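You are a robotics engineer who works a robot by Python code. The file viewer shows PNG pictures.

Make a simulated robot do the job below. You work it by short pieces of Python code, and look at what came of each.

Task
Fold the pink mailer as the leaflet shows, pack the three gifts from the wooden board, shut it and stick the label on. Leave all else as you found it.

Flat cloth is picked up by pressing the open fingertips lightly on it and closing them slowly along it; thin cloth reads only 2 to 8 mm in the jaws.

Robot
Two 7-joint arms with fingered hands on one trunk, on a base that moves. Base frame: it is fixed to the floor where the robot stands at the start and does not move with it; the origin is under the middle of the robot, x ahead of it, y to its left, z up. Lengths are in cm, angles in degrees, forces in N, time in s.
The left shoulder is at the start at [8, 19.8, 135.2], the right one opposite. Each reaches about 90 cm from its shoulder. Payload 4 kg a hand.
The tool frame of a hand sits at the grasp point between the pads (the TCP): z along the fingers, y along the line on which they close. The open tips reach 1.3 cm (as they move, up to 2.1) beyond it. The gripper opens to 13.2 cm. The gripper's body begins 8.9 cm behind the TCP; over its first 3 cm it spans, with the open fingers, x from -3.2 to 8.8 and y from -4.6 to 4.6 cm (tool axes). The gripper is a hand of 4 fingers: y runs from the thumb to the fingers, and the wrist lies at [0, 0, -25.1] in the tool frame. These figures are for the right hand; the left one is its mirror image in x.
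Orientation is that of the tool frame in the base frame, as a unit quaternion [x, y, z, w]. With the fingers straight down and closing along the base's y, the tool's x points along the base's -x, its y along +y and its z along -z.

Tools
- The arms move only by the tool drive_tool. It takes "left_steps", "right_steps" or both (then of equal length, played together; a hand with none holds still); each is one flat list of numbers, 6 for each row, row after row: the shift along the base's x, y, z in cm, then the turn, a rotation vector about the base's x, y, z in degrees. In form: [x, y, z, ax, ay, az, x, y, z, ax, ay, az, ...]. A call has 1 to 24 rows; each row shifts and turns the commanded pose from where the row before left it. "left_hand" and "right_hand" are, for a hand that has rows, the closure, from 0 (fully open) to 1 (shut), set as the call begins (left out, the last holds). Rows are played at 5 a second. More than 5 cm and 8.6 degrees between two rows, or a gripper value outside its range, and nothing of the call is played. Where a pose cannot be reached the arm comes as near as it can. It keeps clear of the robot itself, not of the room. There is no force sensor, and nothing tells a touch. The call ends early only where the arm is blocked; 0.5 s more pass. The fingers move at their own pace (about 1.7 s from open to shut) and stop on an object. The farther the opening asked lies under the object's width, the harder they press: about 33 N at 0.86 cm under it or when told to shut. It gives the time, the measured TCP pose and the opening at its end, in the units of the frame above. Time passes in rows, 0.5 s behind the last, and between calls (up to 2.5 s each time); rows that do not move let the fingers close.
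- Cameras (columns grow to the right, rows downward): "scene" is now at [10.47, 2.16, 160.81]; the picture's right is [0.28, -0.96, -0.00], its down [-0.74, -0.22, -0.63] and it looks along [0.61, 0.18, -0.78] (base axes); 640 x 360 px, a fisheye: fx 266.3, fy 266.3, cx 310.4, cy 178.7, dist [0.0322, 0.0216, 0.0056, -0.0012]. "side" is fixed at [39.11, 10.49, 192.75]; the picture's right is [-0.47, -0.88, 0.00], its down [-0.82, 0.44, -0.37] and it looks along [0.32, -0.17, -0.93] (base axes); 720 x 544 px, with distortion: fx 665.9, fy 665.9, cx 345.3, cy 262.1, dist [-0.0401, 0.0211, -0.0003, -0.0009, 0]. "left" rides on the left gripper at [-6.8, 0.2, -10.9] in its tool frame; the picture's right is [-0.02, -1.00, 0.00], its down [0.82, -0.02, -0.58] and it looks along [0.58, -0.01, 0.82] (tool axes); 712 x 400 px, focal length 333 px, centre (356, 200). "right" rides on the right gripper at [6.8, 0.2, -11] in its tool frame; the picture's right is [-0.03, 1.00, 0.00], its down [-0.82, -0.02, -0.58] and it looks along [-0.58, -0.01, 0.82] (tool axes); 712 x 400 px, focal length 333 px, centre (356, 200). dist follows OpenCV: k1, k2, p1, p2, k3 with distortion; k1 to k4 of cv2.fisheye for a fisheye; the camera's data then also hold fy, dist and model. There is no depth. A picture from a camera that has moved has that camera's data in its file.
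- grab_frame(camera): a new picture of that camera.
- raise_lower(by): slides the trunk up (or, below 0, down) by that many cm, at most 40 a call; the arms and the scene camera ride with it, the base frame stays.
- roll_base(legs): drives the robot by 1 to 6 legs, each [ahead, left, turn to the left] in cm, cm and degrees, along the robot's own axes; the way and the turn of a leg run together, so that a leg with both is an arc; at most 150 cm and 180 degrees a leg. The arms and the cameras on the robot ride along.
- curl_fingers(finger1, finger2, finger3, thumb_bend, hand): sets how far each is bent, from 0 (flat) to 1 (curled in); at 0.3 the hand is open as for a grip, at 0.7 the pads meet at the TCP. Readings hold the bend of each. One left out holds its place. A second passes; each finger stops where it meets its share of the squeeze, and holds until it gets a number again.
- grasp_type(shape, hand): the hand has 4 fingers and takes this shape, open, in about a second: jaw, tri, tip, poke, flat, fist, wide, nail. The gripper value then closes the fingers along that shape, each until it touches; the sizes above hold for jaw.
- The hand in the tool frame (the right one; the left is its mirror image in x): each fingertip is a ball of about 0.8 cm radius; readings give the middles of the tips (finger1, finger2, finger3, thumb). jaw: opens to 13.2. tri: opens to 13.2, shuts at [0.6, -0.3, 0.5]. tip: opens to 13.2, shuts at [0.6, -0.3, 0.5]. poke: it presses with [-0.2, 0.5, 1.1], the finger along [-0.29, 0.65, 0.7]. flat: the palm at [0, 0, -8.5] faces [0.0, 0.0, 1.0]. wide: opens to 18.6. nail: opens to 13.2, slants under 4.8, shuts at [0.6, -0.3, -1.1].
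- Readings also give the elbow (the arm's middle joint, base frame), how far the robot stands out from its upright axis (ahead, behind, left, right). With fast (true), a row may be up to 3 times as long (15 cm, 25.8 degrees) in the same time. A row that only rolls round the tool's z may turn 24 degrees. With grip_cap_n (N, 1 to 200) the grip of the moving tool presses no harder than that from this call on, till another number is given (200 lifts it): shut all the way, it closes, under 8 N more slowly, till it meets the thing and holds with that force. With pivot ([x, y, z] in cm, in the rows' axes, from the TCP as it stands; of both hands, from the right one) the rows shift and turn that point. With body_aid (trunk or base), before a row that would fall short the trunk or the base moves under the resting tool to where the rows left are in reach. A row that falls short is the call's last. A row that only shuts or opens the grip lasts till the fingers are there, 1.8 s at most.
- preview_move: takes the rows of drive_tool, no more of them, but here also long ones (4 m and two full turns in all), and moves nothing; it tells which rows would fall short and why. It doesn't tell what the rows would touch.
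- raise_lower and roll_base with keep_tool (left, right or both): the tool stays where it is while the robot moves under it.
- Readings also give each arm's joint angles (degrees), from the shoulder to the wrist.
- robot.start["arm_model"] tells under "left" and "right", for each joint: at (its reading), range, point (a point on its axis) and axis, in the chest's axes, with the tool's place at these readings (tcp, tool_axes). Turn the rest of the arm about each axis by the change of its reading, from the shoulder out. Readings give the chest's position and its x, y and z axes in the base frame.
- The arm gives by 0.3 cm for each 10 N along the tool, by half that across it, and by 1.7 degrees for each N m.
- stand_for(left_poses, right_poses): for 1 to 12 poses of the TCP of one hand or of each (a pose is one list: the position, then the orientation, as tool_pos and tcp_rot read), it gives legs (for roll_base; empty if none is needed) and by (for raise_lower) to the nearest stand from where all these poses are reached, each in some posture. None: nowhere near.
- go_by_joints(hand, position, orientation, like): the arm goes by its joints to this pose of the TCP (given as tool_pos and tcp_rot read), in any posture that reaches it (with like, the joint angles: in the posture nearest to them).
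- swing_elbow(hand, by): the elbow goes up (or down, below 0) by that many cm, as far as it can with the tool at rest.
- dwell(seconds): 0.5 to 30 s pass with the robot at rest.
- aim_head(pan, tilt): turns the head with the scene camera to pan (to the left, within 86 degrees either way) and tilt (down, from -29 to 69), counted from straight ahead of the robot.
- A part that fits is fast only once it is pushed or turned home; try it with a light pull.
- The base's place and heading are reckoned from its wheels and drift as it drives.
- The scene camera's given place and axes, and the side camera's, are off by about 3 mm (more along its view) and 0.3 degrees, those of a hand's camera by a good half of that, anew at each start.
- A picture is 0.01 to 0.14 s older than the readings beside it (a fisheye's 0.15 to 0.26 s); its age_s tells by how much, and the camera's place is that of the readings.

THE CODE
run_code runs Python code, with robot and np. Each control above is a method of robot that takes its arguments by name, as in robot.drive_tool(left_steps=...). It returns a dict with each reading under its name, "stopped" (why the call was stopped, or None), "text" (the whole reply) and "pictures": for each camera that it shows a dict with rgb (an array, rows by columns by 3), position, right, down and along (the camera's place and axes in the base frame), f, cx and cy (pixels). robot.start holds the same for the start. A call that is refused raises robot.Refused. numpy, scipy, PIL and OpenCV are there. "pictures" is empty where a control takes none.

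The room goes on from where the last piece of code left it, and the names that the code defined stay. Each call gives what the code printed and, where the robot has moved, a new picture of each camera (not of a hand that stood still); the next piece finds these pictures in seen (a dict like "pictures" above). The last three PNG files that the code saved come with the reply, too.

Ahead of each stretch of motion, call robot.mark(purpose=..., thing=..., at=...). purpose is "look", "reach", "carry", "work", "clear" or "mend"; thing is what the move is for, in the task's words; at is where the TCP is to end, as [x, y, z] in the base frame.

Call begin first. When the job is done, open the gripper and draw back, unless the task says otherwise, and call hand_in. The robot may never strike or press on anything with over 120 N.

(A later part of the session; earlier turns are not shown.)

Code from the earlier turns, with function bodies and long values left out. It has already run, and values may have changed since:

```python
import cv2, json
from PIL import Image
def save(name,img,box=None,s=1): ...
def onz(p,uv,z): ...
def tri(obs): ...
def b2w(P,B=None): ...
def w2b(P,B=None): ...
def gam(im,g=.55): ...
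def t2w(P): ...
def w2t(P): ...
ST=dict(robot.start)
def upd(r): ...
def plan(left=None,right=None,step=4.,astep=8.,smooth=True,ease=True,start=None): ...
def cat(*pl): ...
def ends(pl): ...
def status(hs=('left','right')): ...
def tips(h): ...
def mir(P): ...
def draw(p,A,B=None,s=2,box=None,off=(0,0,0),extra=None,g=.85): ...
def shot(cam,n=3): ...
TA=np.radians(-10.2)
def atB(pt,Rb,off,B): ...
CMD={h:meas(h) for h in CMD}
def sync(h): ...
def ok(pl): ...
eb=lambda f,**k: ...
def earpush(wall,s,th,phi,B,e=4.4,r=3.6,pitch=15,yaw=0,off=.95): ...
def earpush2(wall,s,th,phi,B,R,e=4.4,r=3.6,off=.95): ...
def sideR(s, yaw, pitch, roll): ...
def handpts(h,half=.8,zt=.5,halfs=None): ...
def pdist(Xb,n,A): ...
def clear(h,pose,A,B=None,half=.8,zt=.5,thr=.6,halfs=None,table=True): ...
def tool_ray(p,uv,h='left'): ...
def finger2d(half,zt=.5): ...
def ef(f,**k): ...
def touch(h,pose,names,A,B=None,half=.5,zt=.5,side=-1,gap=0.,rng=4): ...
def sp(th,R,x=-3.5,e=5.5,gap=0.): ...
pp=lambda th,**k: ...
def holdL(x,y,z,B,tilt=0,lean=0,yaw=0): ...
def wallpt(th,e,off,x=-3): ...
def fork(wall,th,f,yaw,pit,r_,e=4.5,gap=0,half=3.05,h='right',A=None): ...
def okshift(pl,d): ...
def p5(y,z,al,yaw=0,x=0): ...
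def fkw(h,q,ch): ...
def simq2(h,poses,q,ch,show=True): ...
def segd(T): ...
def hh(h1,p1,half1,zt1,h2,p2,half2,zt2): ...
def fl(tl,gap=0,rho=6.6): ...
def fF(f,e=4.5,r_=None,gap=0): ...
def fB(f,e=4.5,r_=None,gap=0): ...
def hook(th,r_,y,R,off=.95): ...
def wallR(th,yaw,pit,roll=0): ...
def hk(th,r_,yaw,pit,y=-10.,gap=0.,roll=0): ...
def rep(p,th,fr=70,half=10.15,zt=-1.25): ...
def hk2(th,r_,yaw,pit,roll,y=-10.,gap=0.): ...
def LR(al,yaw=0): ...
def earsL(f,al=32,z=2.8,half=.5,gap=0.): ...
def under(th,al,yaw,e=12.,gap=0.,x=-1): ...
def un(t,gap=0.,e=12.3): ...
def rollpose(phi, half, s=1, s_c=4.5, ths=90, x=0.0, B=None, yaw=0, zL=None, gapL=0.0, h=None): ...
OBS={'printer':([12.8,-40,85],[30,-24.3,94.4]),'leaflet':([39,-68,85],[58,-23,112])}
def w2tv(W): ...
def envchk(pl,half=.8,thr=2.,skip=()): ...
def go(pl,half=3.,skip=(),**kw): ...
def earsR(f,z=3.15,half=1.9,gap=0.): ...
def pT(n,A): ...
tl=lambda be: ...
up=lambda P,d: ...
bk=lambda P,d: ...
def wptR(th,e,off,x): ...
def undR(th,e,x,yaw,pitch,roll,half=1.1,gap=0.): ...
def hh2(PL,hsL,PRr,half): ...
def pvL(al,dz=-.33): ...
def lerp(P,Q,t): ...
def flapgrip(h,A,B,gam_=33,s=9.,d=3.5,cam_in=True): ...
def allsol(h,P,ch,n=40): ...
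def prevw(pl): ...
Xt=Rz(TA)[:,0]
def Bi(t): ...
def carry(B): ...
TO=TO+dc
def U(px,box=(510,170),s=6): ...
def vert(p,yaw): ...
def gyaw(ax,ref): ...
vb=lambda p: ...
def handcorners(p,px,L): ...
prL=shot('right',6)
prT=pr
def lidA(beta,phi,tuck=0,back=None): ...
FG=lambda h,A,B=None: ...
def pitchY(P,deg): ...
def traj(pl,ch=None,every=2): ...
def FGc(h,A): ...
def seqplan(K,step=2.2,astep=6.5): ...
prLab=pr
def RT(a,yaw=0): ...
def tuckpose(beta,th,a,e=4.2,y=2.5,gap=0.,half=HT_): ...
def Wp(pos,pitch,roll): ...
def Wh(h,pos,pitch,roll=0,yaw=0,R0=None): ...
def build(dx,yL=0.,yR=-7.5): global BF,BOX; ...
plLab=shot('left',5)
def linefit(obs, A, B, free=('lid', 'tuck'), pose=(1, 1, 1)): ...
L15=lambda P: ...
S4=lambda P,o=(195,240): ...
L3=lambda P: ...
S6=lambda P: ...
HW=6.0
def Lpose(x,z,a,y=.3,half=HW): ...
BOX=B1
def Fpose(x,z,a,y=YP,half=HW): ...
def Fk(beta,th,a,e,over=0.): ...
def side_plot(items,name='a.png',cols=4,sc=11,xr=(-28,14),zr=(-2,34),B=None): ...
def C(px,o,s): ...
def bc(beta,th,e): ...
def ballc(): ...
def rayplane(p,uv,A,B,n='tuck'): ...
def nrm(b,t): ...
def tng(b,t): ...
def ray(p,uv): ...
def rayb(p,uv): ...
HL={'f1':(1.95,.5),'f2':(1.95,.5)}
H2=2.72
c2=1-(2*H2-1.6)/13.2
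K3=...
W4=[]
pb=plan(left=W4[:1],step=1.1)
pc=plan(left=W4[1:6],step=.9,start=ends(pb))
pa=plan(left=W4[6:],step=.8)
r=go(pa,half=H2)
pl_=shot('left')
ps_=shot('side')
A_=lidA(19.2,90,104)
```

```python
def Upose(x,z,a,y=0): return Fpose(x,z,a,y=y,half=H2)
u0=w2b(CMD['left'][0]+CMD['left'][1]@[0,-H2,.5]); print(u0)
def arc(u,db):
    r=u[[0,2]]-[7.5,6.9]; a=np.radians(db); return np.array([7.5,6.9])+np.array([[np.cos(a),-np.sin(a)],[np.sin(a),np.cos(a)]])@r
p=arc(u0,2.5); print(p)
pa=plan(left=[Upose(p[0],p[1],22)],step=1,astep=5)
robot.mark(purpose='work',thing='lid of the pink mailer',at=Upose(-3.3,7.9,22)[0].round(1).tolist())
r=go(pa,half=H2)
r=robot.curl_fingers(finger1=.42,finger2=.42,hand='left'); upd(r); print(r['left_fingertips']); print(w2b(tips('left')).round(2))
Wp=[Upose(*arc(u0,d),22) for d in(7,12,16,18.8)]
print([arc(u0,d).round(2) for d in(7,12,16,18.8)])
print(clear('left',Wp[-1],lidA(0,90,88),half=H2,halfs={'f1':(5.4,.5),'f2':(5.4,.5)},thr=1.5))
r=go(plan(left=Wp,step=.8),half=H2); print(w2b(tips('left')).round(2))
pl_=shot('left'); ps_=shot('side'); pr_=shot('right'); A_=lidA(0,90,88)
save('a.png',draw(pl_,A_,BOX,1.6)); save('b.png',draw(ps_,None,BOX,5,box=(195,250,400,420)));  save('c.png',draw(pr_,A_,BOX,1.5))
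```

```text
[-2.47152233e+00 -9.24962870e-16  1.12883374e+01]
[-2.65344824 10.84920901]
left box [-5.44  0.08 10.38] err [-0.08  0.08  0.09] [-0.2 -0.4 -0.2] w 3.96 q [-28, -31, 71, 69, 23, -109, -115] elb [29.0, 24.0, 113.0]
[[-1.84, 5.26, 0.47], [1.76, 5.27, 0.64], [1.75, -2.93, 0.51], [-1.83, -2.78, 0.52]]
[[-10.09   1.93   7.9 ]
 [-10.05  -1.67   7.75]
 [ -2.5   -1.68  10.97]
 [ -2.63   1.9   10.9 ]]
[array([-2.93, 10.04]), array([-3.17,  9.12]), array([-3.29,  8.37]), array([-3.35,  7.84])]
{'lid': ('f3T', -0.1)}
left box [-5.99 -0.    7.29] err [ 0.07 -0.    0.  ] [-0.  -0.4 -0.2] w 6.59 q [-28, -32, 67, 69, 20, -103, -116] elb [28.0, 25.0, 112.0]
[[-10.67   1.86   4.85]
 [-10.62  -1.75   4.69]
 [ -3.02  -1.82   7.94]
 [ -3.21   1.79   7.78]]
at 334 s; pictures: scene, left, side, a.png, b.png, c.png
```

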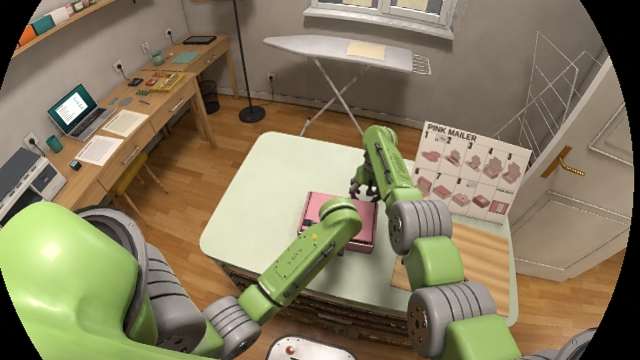

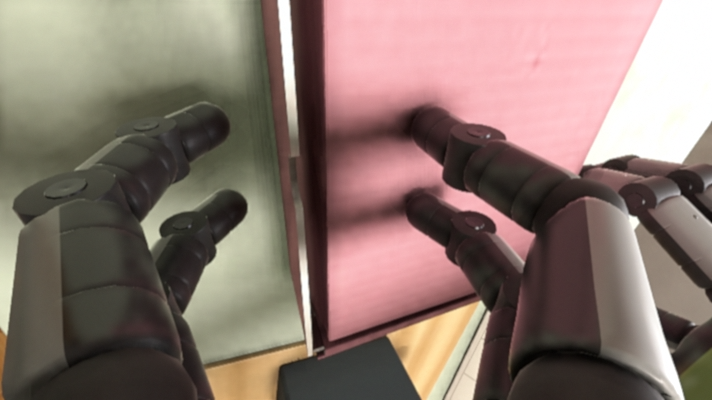

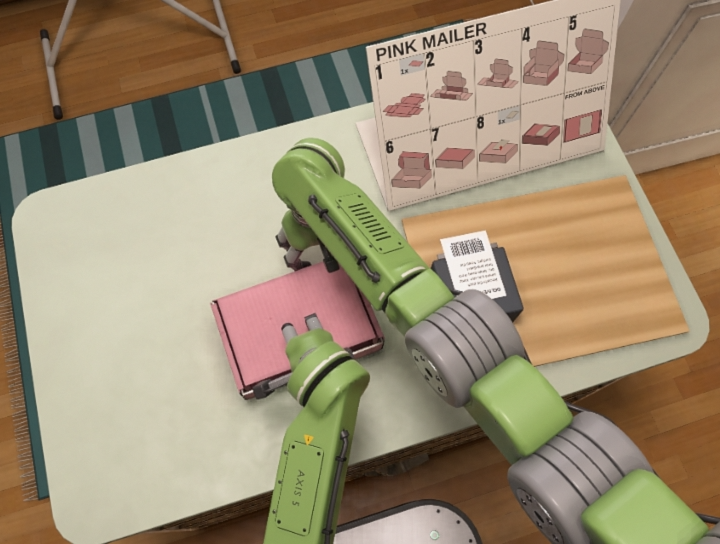

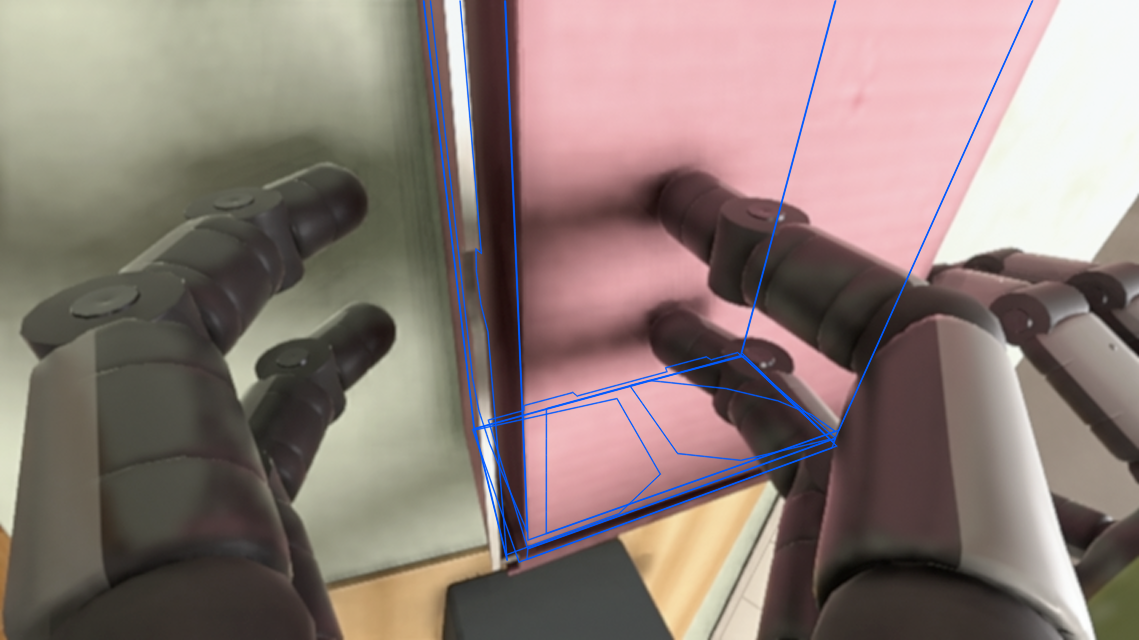

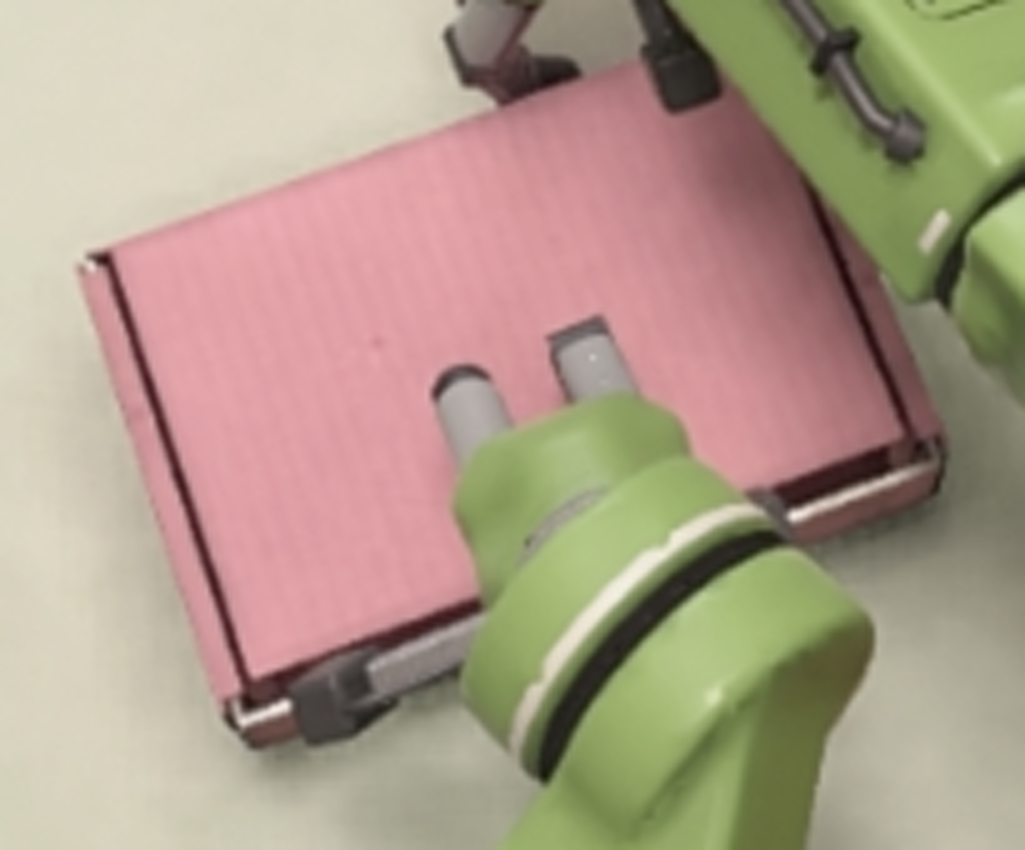

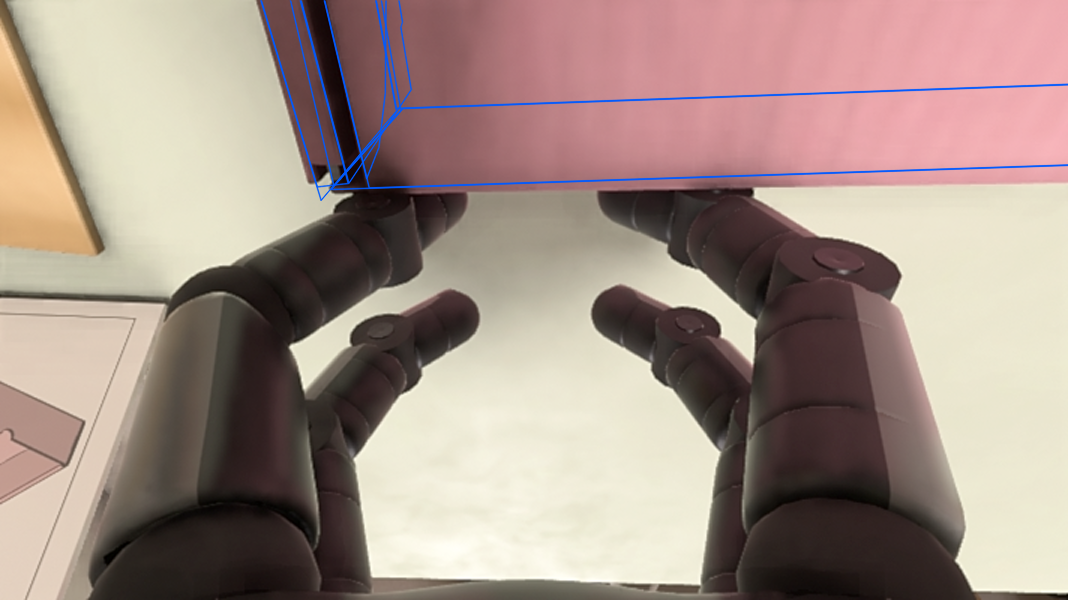

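```python
pc_=shot('scene',5)
save('a.png',draw(pl_,None,BOX,5,box=(280,260,500,390),g=.6)); save('b.png',draw(pc_,None,BOX,9,box=(285,180,395,265),g=.7)); save('c.png',draw(pr_,None,BOX,5,box=(150,0,330,150),g=.6))
status()
```

```text
left box [-5.99 -0.    7.29] err [ 0.07 -0.    0.  ] [-0.  -0.4 -0.2] w 6.59 q [-28, -32, 67, 69, 20, -103, -116] elb [28.0, 25.0, 112.0]
right box [10.25 -7.31  5.85] err [-0.11 -0.09 -0.05] [-0.   0.1 -0.1] w 3.09 q [-18, 48, 20, 15, 31, -100, -46] elb [47.0, -8.0, 124.0]
at 334 s; pictures: a.png, b.png, c.png
```

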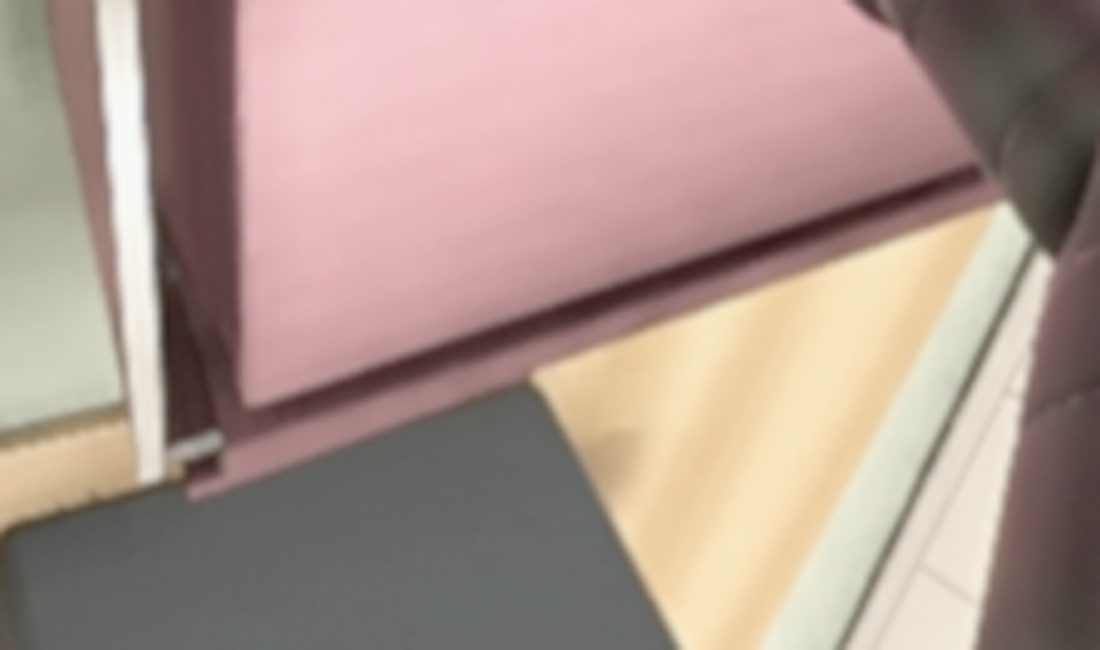

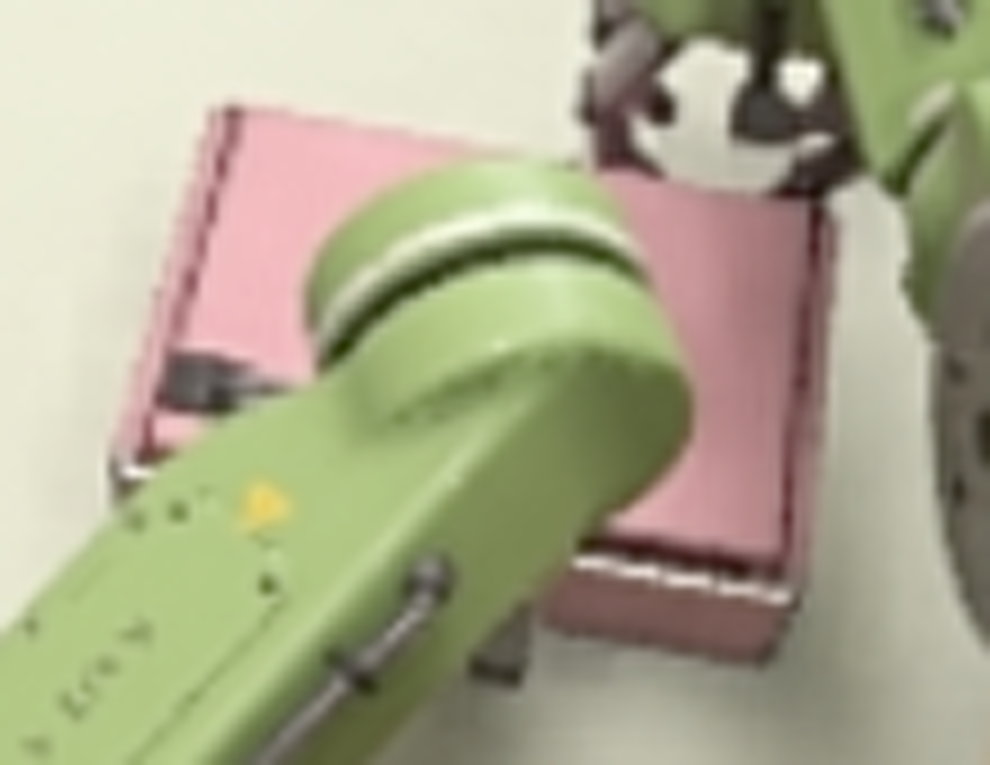

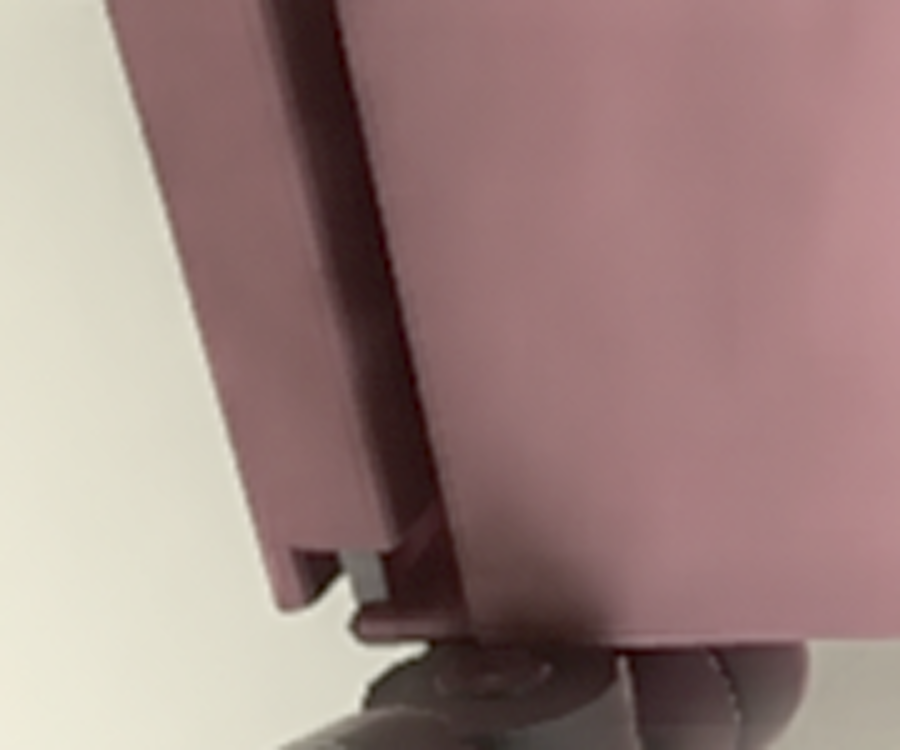

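```python
for nm,y,px in(('lid edge',-10.6,[(250,408),(975,168)]),('spine outer',-11.75,[(192,498),(1000,205)]),('spine inner',-10.95,[(225,455),(975,180)])):
    for q in C(px,(280,260),5):
        o,d=rayb(pl_,q); print(nm,(o+d*(y-o[1])/d[1]).round(2))
for q in C([(236,0),(250,408)],(280,260),5): o,d=rayb(pl_,q); print('crease',(o+d*(7.05-o[2])/d[2]).round(2))
for q in C([(148,0),(163,480)],(280,260),5): o,d=rayb(pl_,q); print('wall in',(o+d*(7.05-o[2])/d[2]).round(2))
for q in C([(112,250),(250,682),(905,437),(80,268),(222,702),(940,432)],(195,250),5): print('side',w2b(onz(ps_,q,85.85+7.05)).round(2))
```

```text
lid edge [ -7.28 -10.6    7.23]
lid edge [  2.66 -10.6    7.49]
spine outer [ -8.05 -11.75   7.37]
spine outer [  3.42 -11.75   7.47]
spine inner [ -7.66 -10.95   7.47]
spine inner [  2.79 -10.95   7.45]
crease [-7.19 -4.31  7.05]
crease [ -7.22 -10.91   7.05]
wall in [-8.01 -4.    7.05]
wall in [ -8.3  -11.73   7.05]
side [[ 7.86 10.16  7.05]]
side [[-6.8  10.63  7.05]]
side [[ -7.31 -10.71   7.05]]
side [[ 7.68 11.28  7.05]]
side [[-7.06 11.61  7.05]]
side [[ -7.58 -11.78   7.05]]
at 334 s; pictures: none, as the robot has not moved
```

```python
ps_=shot('side',8)
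save('a.png',draw(ps_,None,BOX,7,box=(415,210,545,335),g=.9))
save('b.png',draw(prL,None,BOX,4,box=(190,130,440,400),g=.8))
ims=[cv2.resize(gam(p['rgb'],.8),(712,400)) for p in (prLab,prT,plLab,prL)]
Image.fromarray(np.vstack([np.hstack(ims[:2]),np.hstack(ims[2:])])).save('c.png')
for p in (prLab,prT,plLab,prL): print(w2t(p['position']).round(1))
```

```text
[  9.8 -11.9 108. ]
[  1.6 -48.1 106. ]
[ 15.4   4.4 119.9]
[  3.1 -25.9 109.5]
at 334 s; pictures: a.png, b.png, c.png
```

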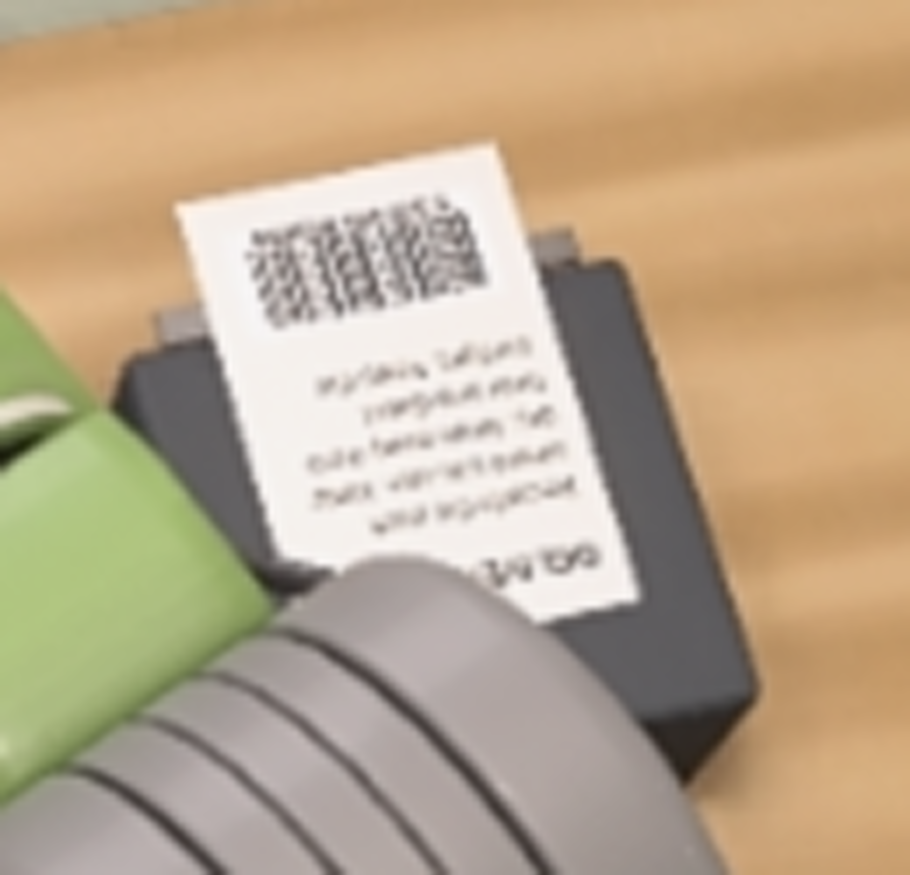

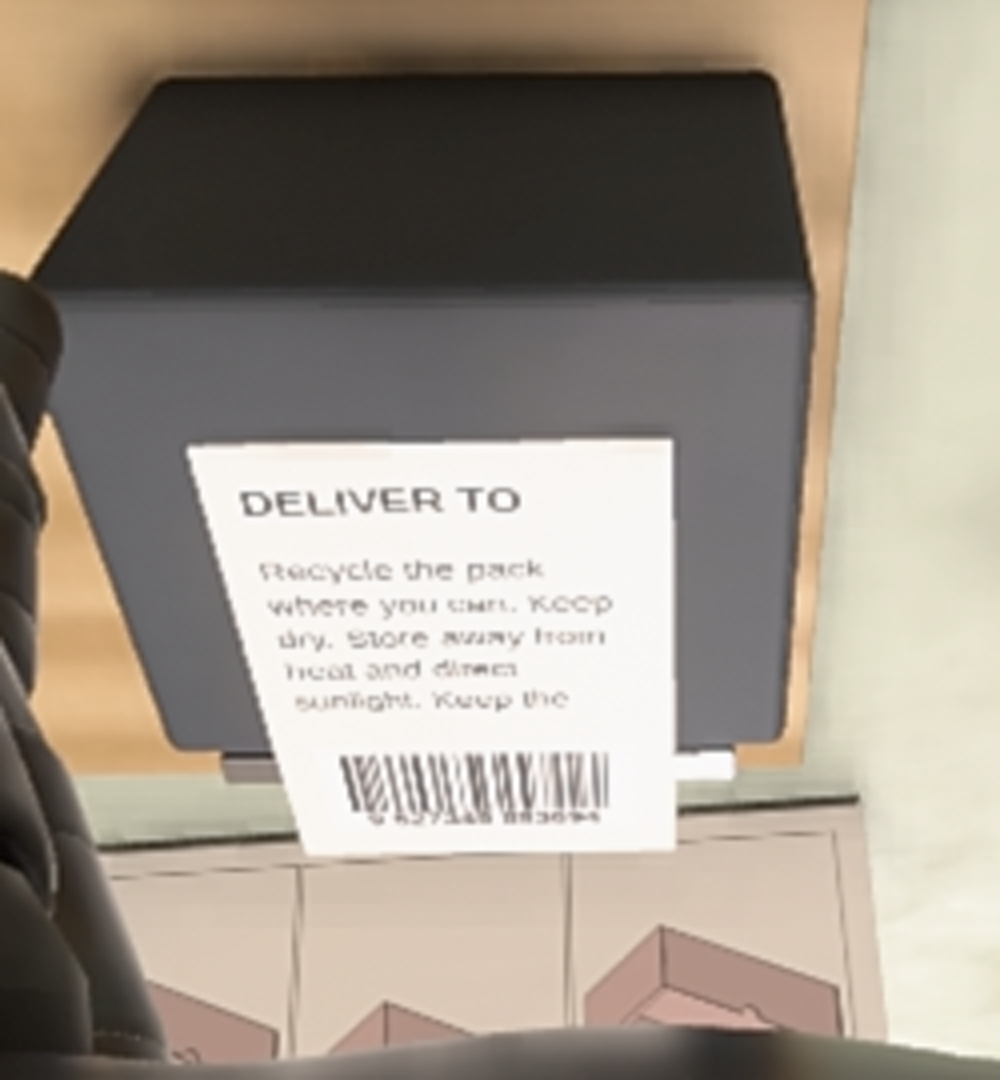

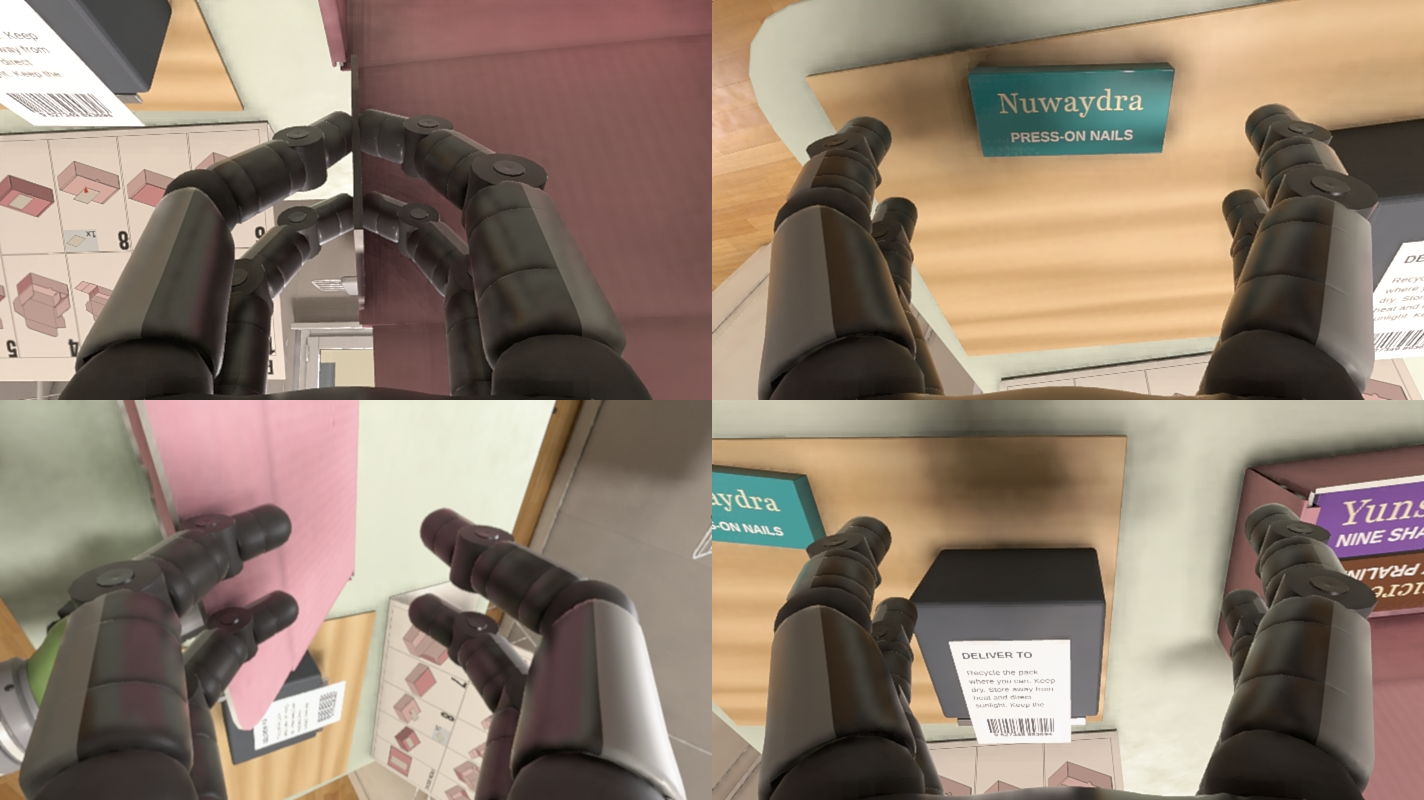

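```python
save('a.png',draw(ps_,None,BOX,6,box=(460,85,620,180),g=1.1))
print(OBS, TA, ST['trunk travel left (down, up)'], ST['robot x, y, heading'])
```

```text
{'printer': ([12.8, -38.0, 85], [30, -23.8, 94.4]), 'leaflet': ([39, -68, 85], [58, -23, 112])} -0.1780235837034216 [-79.5, 4.5] [13.89, 8.96, -10.5]
at 334 s; pictures: a.png
```

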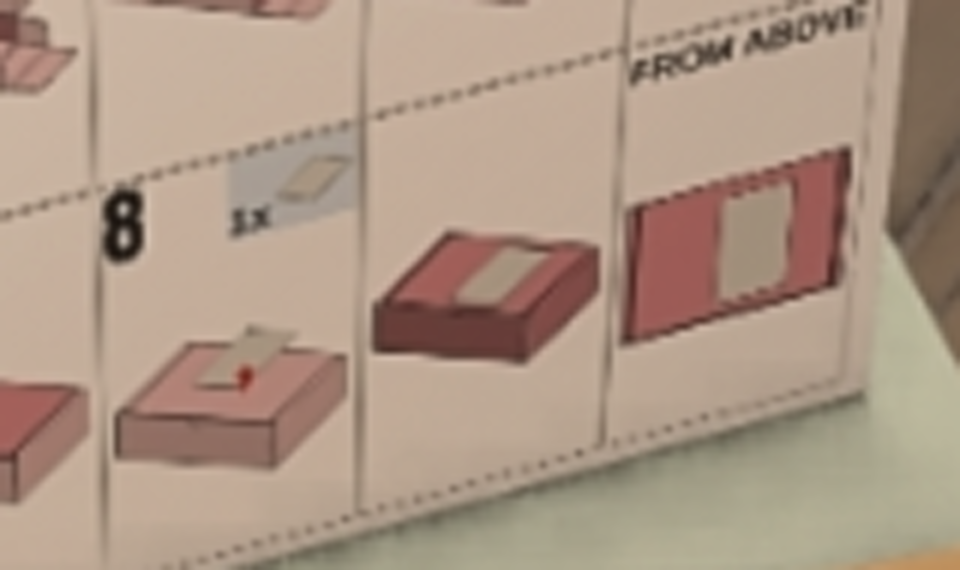

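```python
ps_=shot('side',20); pc_=shot('scene',12)
save('a.png',draw(ps_,None,BOX,20,box=(557,103,609,149),g=1.))
save('b.png',draw(plLab,None,BOX,14,box=(365,315,430,375),g=1.))
save('c.png',draw(prLab,None,BOX,8,box=(0,150,130,260),g=1.))
```

```text
at 334 s; pictures: a.png, b.png, c.png
```

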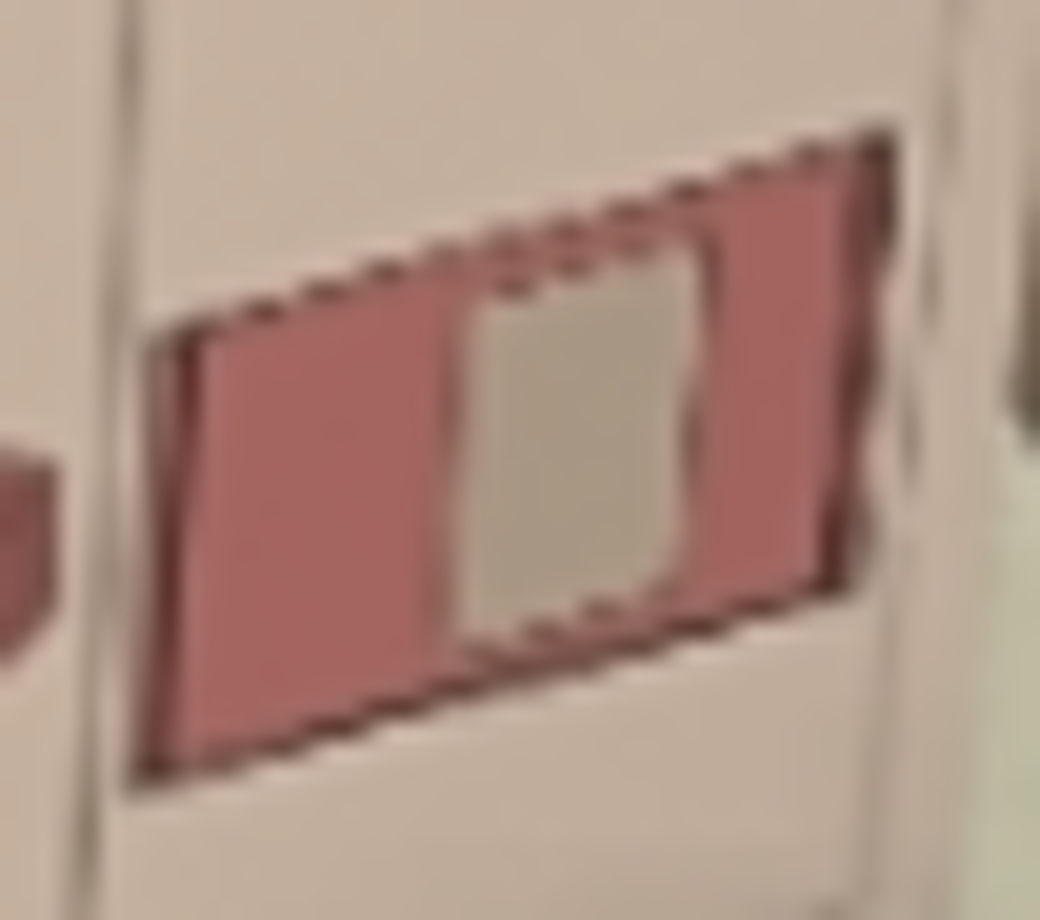

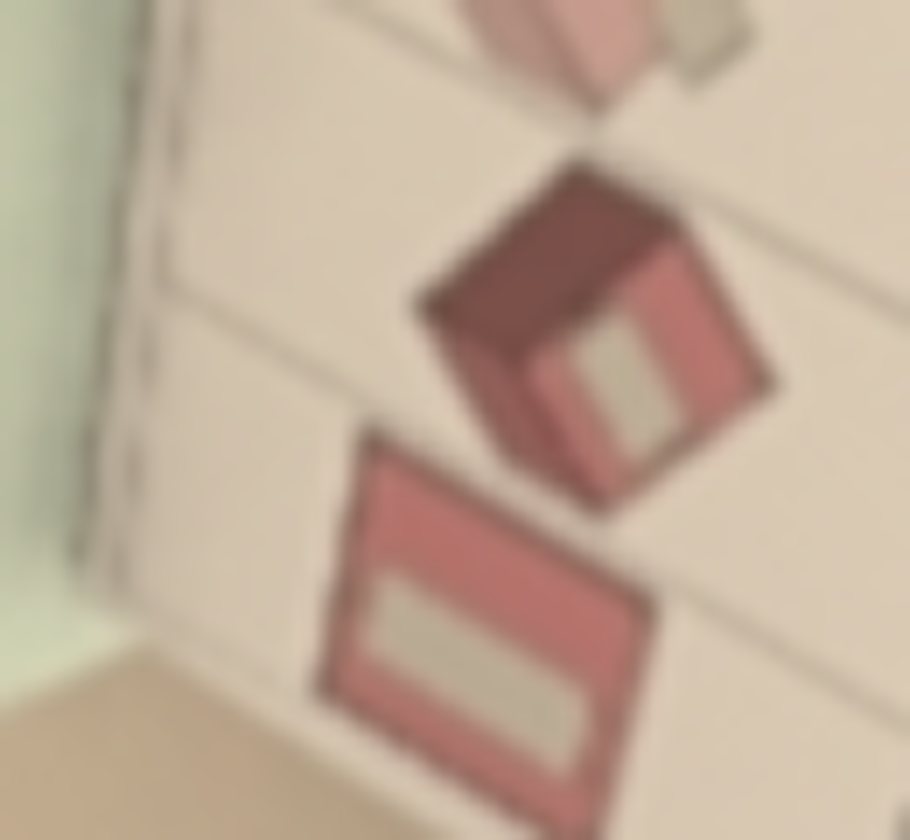

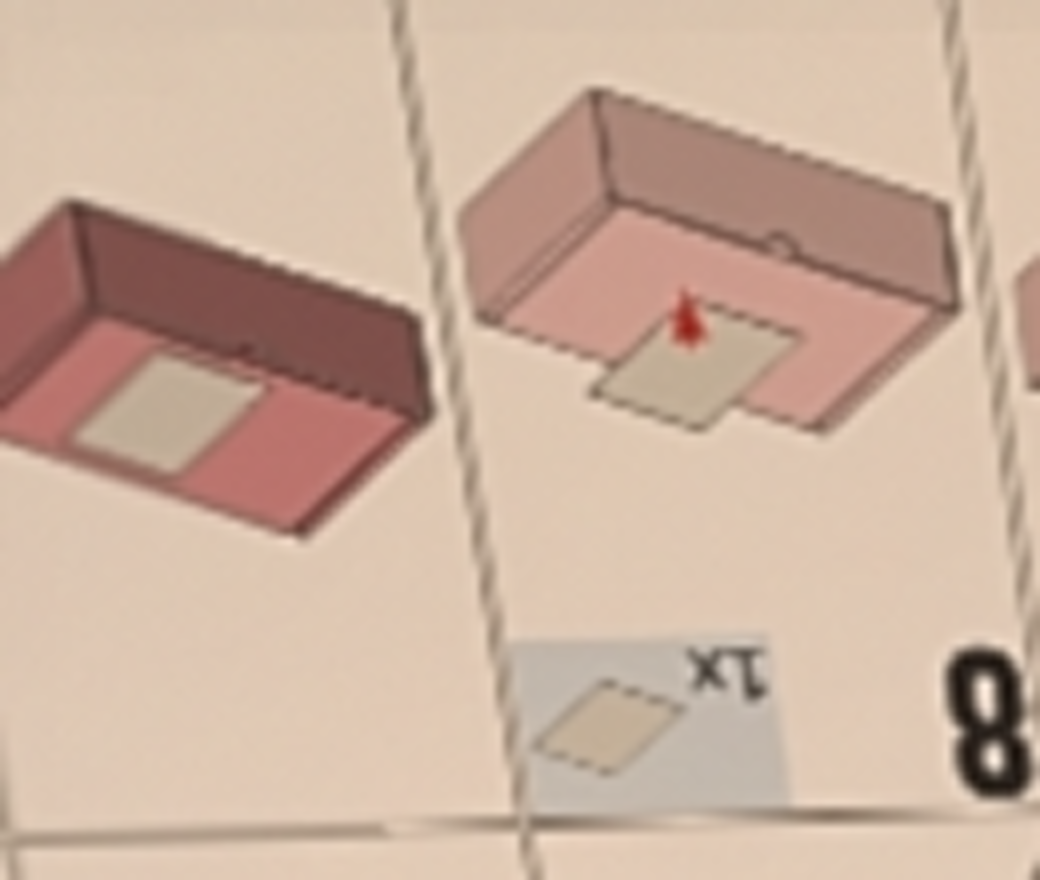

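```python
src=np.float32([(152,340),(893,128),(860,585),(130,788)]); dst=np.float32([(7.6,11.75),(7.6,-11.75),(-7.6,-11.75),(-7.6,11.75)])
Hh=cv2.getPerspectiveTransform(src,dst); q=cv2.perspectiveTransform(np.float32([[(465,305),(710,235),(683,587),(445,655)]]),Hh)[0]; print(q.round(2),q.mean(0))
a=draw(ps_,None,BOX,20,box=(557,103,609,149),g=1.); H3=cv2.getPerspectiveTransform(src,np.float32([(100,100),(100+23.5*30,100),(100+23.5*30,100+15.2*30),(100,100+15.2*30)]))
save('a.png',cv2.warpPerspective(a,H3,(905,660)))
save('b.png',draw(prLab,None,BOX,6,box=(0,40,180,140),g=.9)); save('c.png',draw(plLab,None,BOX,8,box=(225,240,360,370),g=.8))
```

```text
[[ 5.76  1.64]
 [ 5.76 -6.12]
 [-5.97 -6.01]
 [-6.03  1.62]] [-0.11975789 -2.2158554 ]
at 334 s; pictures: a.png, b.png, c.png
```

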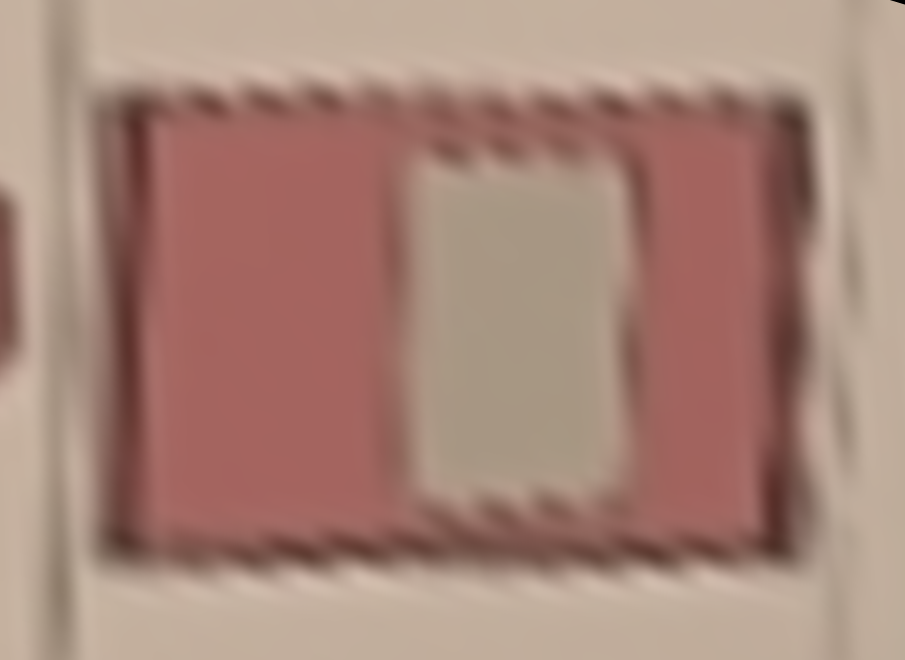

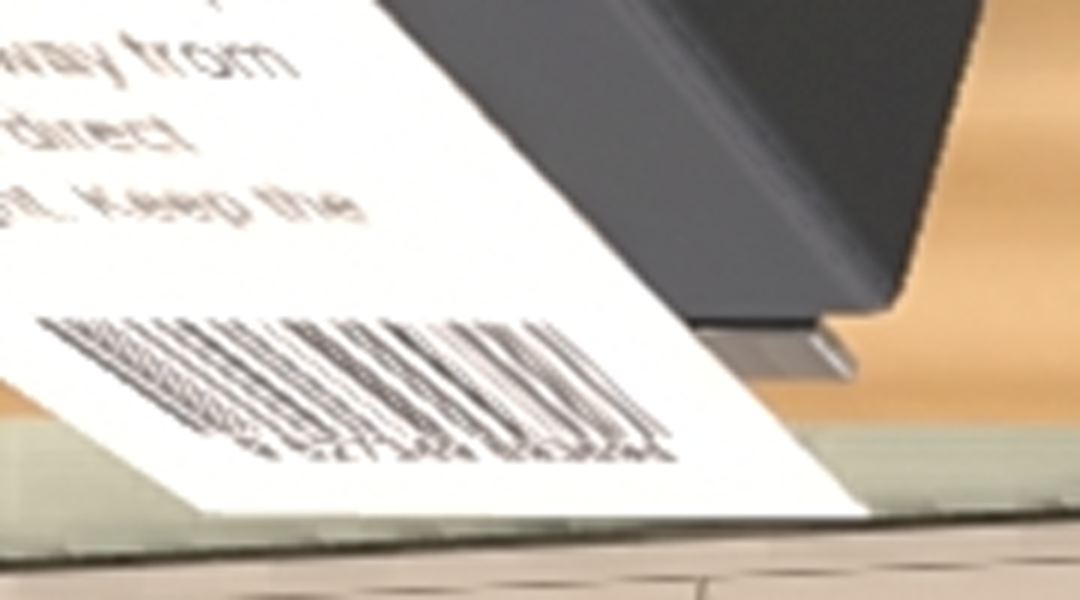

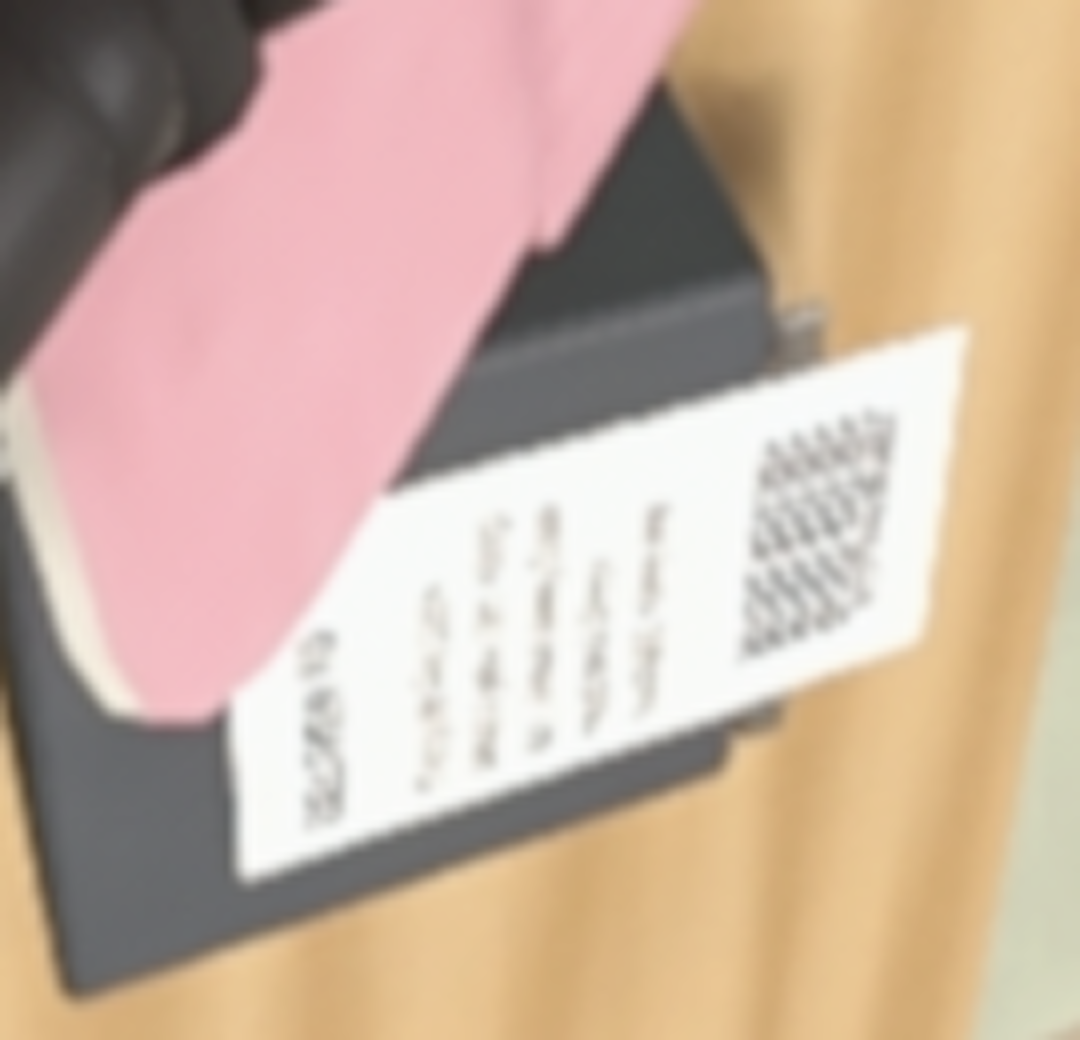

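```python
O={'FL':[(prL,C((676,850),(190,130),4)),(prLab,C((875,514),(0,40),6)),(plLab,C((970,325),(225,240),8)),(ps_,C((176,205),(415,210),7))],
'FR':[(prL,C((307,855),(190,130),4)),(prLab,C((205,514),(0,40),6)),(plLab,C((921,640),(225,240),8)),(ps_,C((494,142),(415,210),7))],
'NR':[(prL,C((187,446),(190,130),4)),(plLab,C((243,884),(225,240),8)),(ps_,C((639,600),(415,210),7))],
'barL':[(prL,C((735,778),(190,130),4)),(prLab,C((852,378),(0,40),6)),(plLab,C((822,315),(225,240),8)),(ps_,C((153,315),(415,210),7))],
'barR':[(prL,C((222,782),(190,130),4)),(plLab,C((778,722),(225,240),8)),(ps_,C((570,228),(415,210),7))]}
for k,v in O.items():
    X,e=tri(v); print(k,w2t(X).round(2),[x.tolist() for x in e]); 
    if len(v)>3: X,e=tri(v[:-1]); print('   hands only',w2t(X).round(2),[x.tolist() for x in e])
    for z in (94.,): print('   at z',z,[w2t(onz(p,uv,z)[0])[:2].round(2).tolist() for p,uv in v])
print('NL',w2t(onz(prL,C((672,438),(190,130),4),94)[0]).round(2))
print(w2t(b2w([0,0,7.05])).round(2), np.degrees(BOX[1]-TA), TO)
```

```text
FL [ 28.65 -28.12  93.95] [[-3.0, 1.5], [-4.2, 0.4], [-0.7, -1.1], [-2.5, 0.3]]
   hands only [ 28.58 -27.89  94.03] [[-0.3, 1.7], [-2.0, 0.7], [-0.9, -1.7]]
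   at z 94.0 [[28.38, -27.84], [28.55, -27.73], [28.72, -28.3], [28.56, -28.5]]
FR [ 27.98 -35.79  93.96] [[-4.0, 1.4], [-4.6, -0.3], [-0.4, -1.2], [-2.6, -0.2]]
   hands only [ 27.86 -35.44  94.11] [[-0.6, 2.0], [-2.3, 0.2], [-0.7, -1.6]]
   at z 94.0 [[27.75, -35.39], [27.99, -35.45], [28.02, -36.03], [27.82, -36.17]]
NR [ 16.31 -34.66  94.33] [[-5.7, 1.4], [-0.5, -0.5], [-1.9, 0.2]]
   at z 94.0 [[16.51, -34.46], [16.36, -35.3], [16.33, -35.06]]
barL [ 26.15 -26.68  94.03] [[-2.4, 1.2], [-4.5, -0.0], [-0.1, -0.9], [-2.1, 0.4]]
   hands only [ 26.08 -26.48  94.1 ] [[0.1, 1.4], [-2.6, 0.1], [-0.5, -1.4]]
   at z 94.0 [[26.04, -26.49], [26.2, -26.42], [26.17, -26.89], [26.13, -27.03]]
barR [ 25.33 -36.79  93.91] [[-3.9, 0.9], [-0.2, -0.2], [-1.7, 0.2]]
   at z 94.0 [[25.13, -36.41], [25.32, -36.73], [25.25, -37.04]]
NL [ 17.1  -26.92  94.  ]
[22.79 -2.21 92.9 ] 4.786025037169797 [45.73158638 10.18124739  0.        ]
at 334 s; pictures: none, as the robot has not moved
```

```python
print(ST['right_fingertips'],ST['right_shape'],ST['right_bend'])
la=np.radians(-4.6); ax=np.array([np.cos(la),np.sin(la),0]); 
gp=np.array([27.0,-31.5,93.9]); HG0=vert(t2w(gp+1.8*ax+[0,0,.5]),TA+la)
print(HG0[1].round(2), CMD['right'][1].round(2))
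HV=(HG0[0]+[0,0,4.],HG0[1])
R0_=CMD['right']; 
r1=(b2w([10.9,-7.6,9.5]),R0_[1]); r2=(b2w([10.2,-10.5,13.2]),R0_[1]); r3=lerp((r2[0],r2[1]),(HV[0]+[0,0,1.5],HV[1]),.6)
L1=(CMD['left'][0]+[0,0,3.5]-.4*Xt,CMD['left'][1]); L2=atB([-5.5,5,16.5],RT(22),[0,0,0],BOX); L3=atB([-5,13,20],RT(22),[0,0,0],BOX)
pa=plan(left=[L1,L2],right=[r1,r2],step=3.); pb=plan(left=[L3],right=[r3,HV],step=3.5,start=ends(pa))
pl=cat(pa,pb); print(len(pa['left']),len(pb['left']),prevw(pl)); print(envchk(pl,6,thr=2.5)); traj(pl,every=3)
A0=lidA(0,90,88)
for w in pa['right']: print(clear('right',w,A0,half=2.4,thr=1.))
```

```text
[[1.75, 2.44, 0.61], [-1.81, 2.42, 0.58], [-1.81, -2.37, 0.45], [1.94, -2.38, 0.64]] wide [0.6, 0.6, 0.6, 0.61]
[[-0.97  0.26  0.  ]
 [ 0.26  0.97  0.  ]
 [ 0.    0.   -1.  ]] [[-1.   0.1  0. ]
 [ 0.1  1.   0. ]
 [ 0.   0.  -1. ]]
5 7 every row is in reach
left fingertips at the last pose, as now bent (base frame): [[59.5, 19.7, 103.3], [59.2, 16.1, 103.2], [66.8, 15.4, 106.4], [67.0, 19.0, 106.3]]
right fingertips at the last pose, as now bent (base frame): [[67.3, -23.3, 97.8], [70.8, -24.2, 97.9], [69.6, -28.9, 97.9], [66.0, -27.9, 97.8]]
{('right', 'leaflet'): (2.4, 'block', 8)}
left
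0 [-28, -33, 69, 70, 22, -106, -114] dq 3 j3pt [ -0.  24. -14.] elb [ 11.  18. -25.] wr [ 38.   4. -20.]
3 [-22, -37, 79, 75, 30, -119, -115] dq 4 j3pt [ -2.  24. -13.] elb [ 11.  18. -23.] wr [ 38.   7. -13.]
6 [-17, -39, 81, 77, 34, -121, -119] dq 2 j3pt [ -2.  23. -13.] elb [ 11.  19. -23.] wr [ 38.  11. -12.]
9 [-10, -42, 83, 79, 38, -124, -124] dq 2 j3pt [ -3.  22. -13.] elb [ 11.  19. -23.] wr [ 38.  15. -10.]
11 [-6, -42, 85, 80, 40, -126, -126] dq 1 j3pt [ -3.  21. -12.] elb [ 11.  19. -22.] wr [38. 17. -9.]
right
0 [-18, 51, 18, 14, 31, -101, -46] dq 2 j3pt [ 20. -16. -11.] elb [ 36. -11. -13.] wr [ 65.  -1. -20.]
3 [-16, 43, 35, 13, 37, -112, -42] dq 7 j3pt [ 19. -17. -12.] elb [ 35. -12. -12.] wr [ 65.  -4. -15.]
6 [-10, 31, 50, 16, 40, -119, -42] dq 7 j3pt [ 16. -18. -14.] elb [ 33. -15. -13.] wr [ 63. -10. -14.]
9 [0, 18, 62, 20, 43, -124, -45] dq 4 j3pt [ 13. -20. -16.] elb [ 30. -20. -15.] wr [ 61. -20. -14.]
11 [5, 15, 63, 22, 43, -124, -48] dq 2 j3pt [ 12. -20. -16.] elb [ 29. -22. -16.] wr [ 60. -24. -15.]
{'back': ('thd', 0.4), 'lid': ('thd', 0.4), 'earBR': ('thd', 0.8), 'sideR': ('thm', 0.6), 'spineR': ('thd', 0.7), 'innerR': ('thd', 0.7), 'flapR': ('thd', 0.7)}
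{}
{}
{}
{}
at 334 s; pictures: scene, side
```

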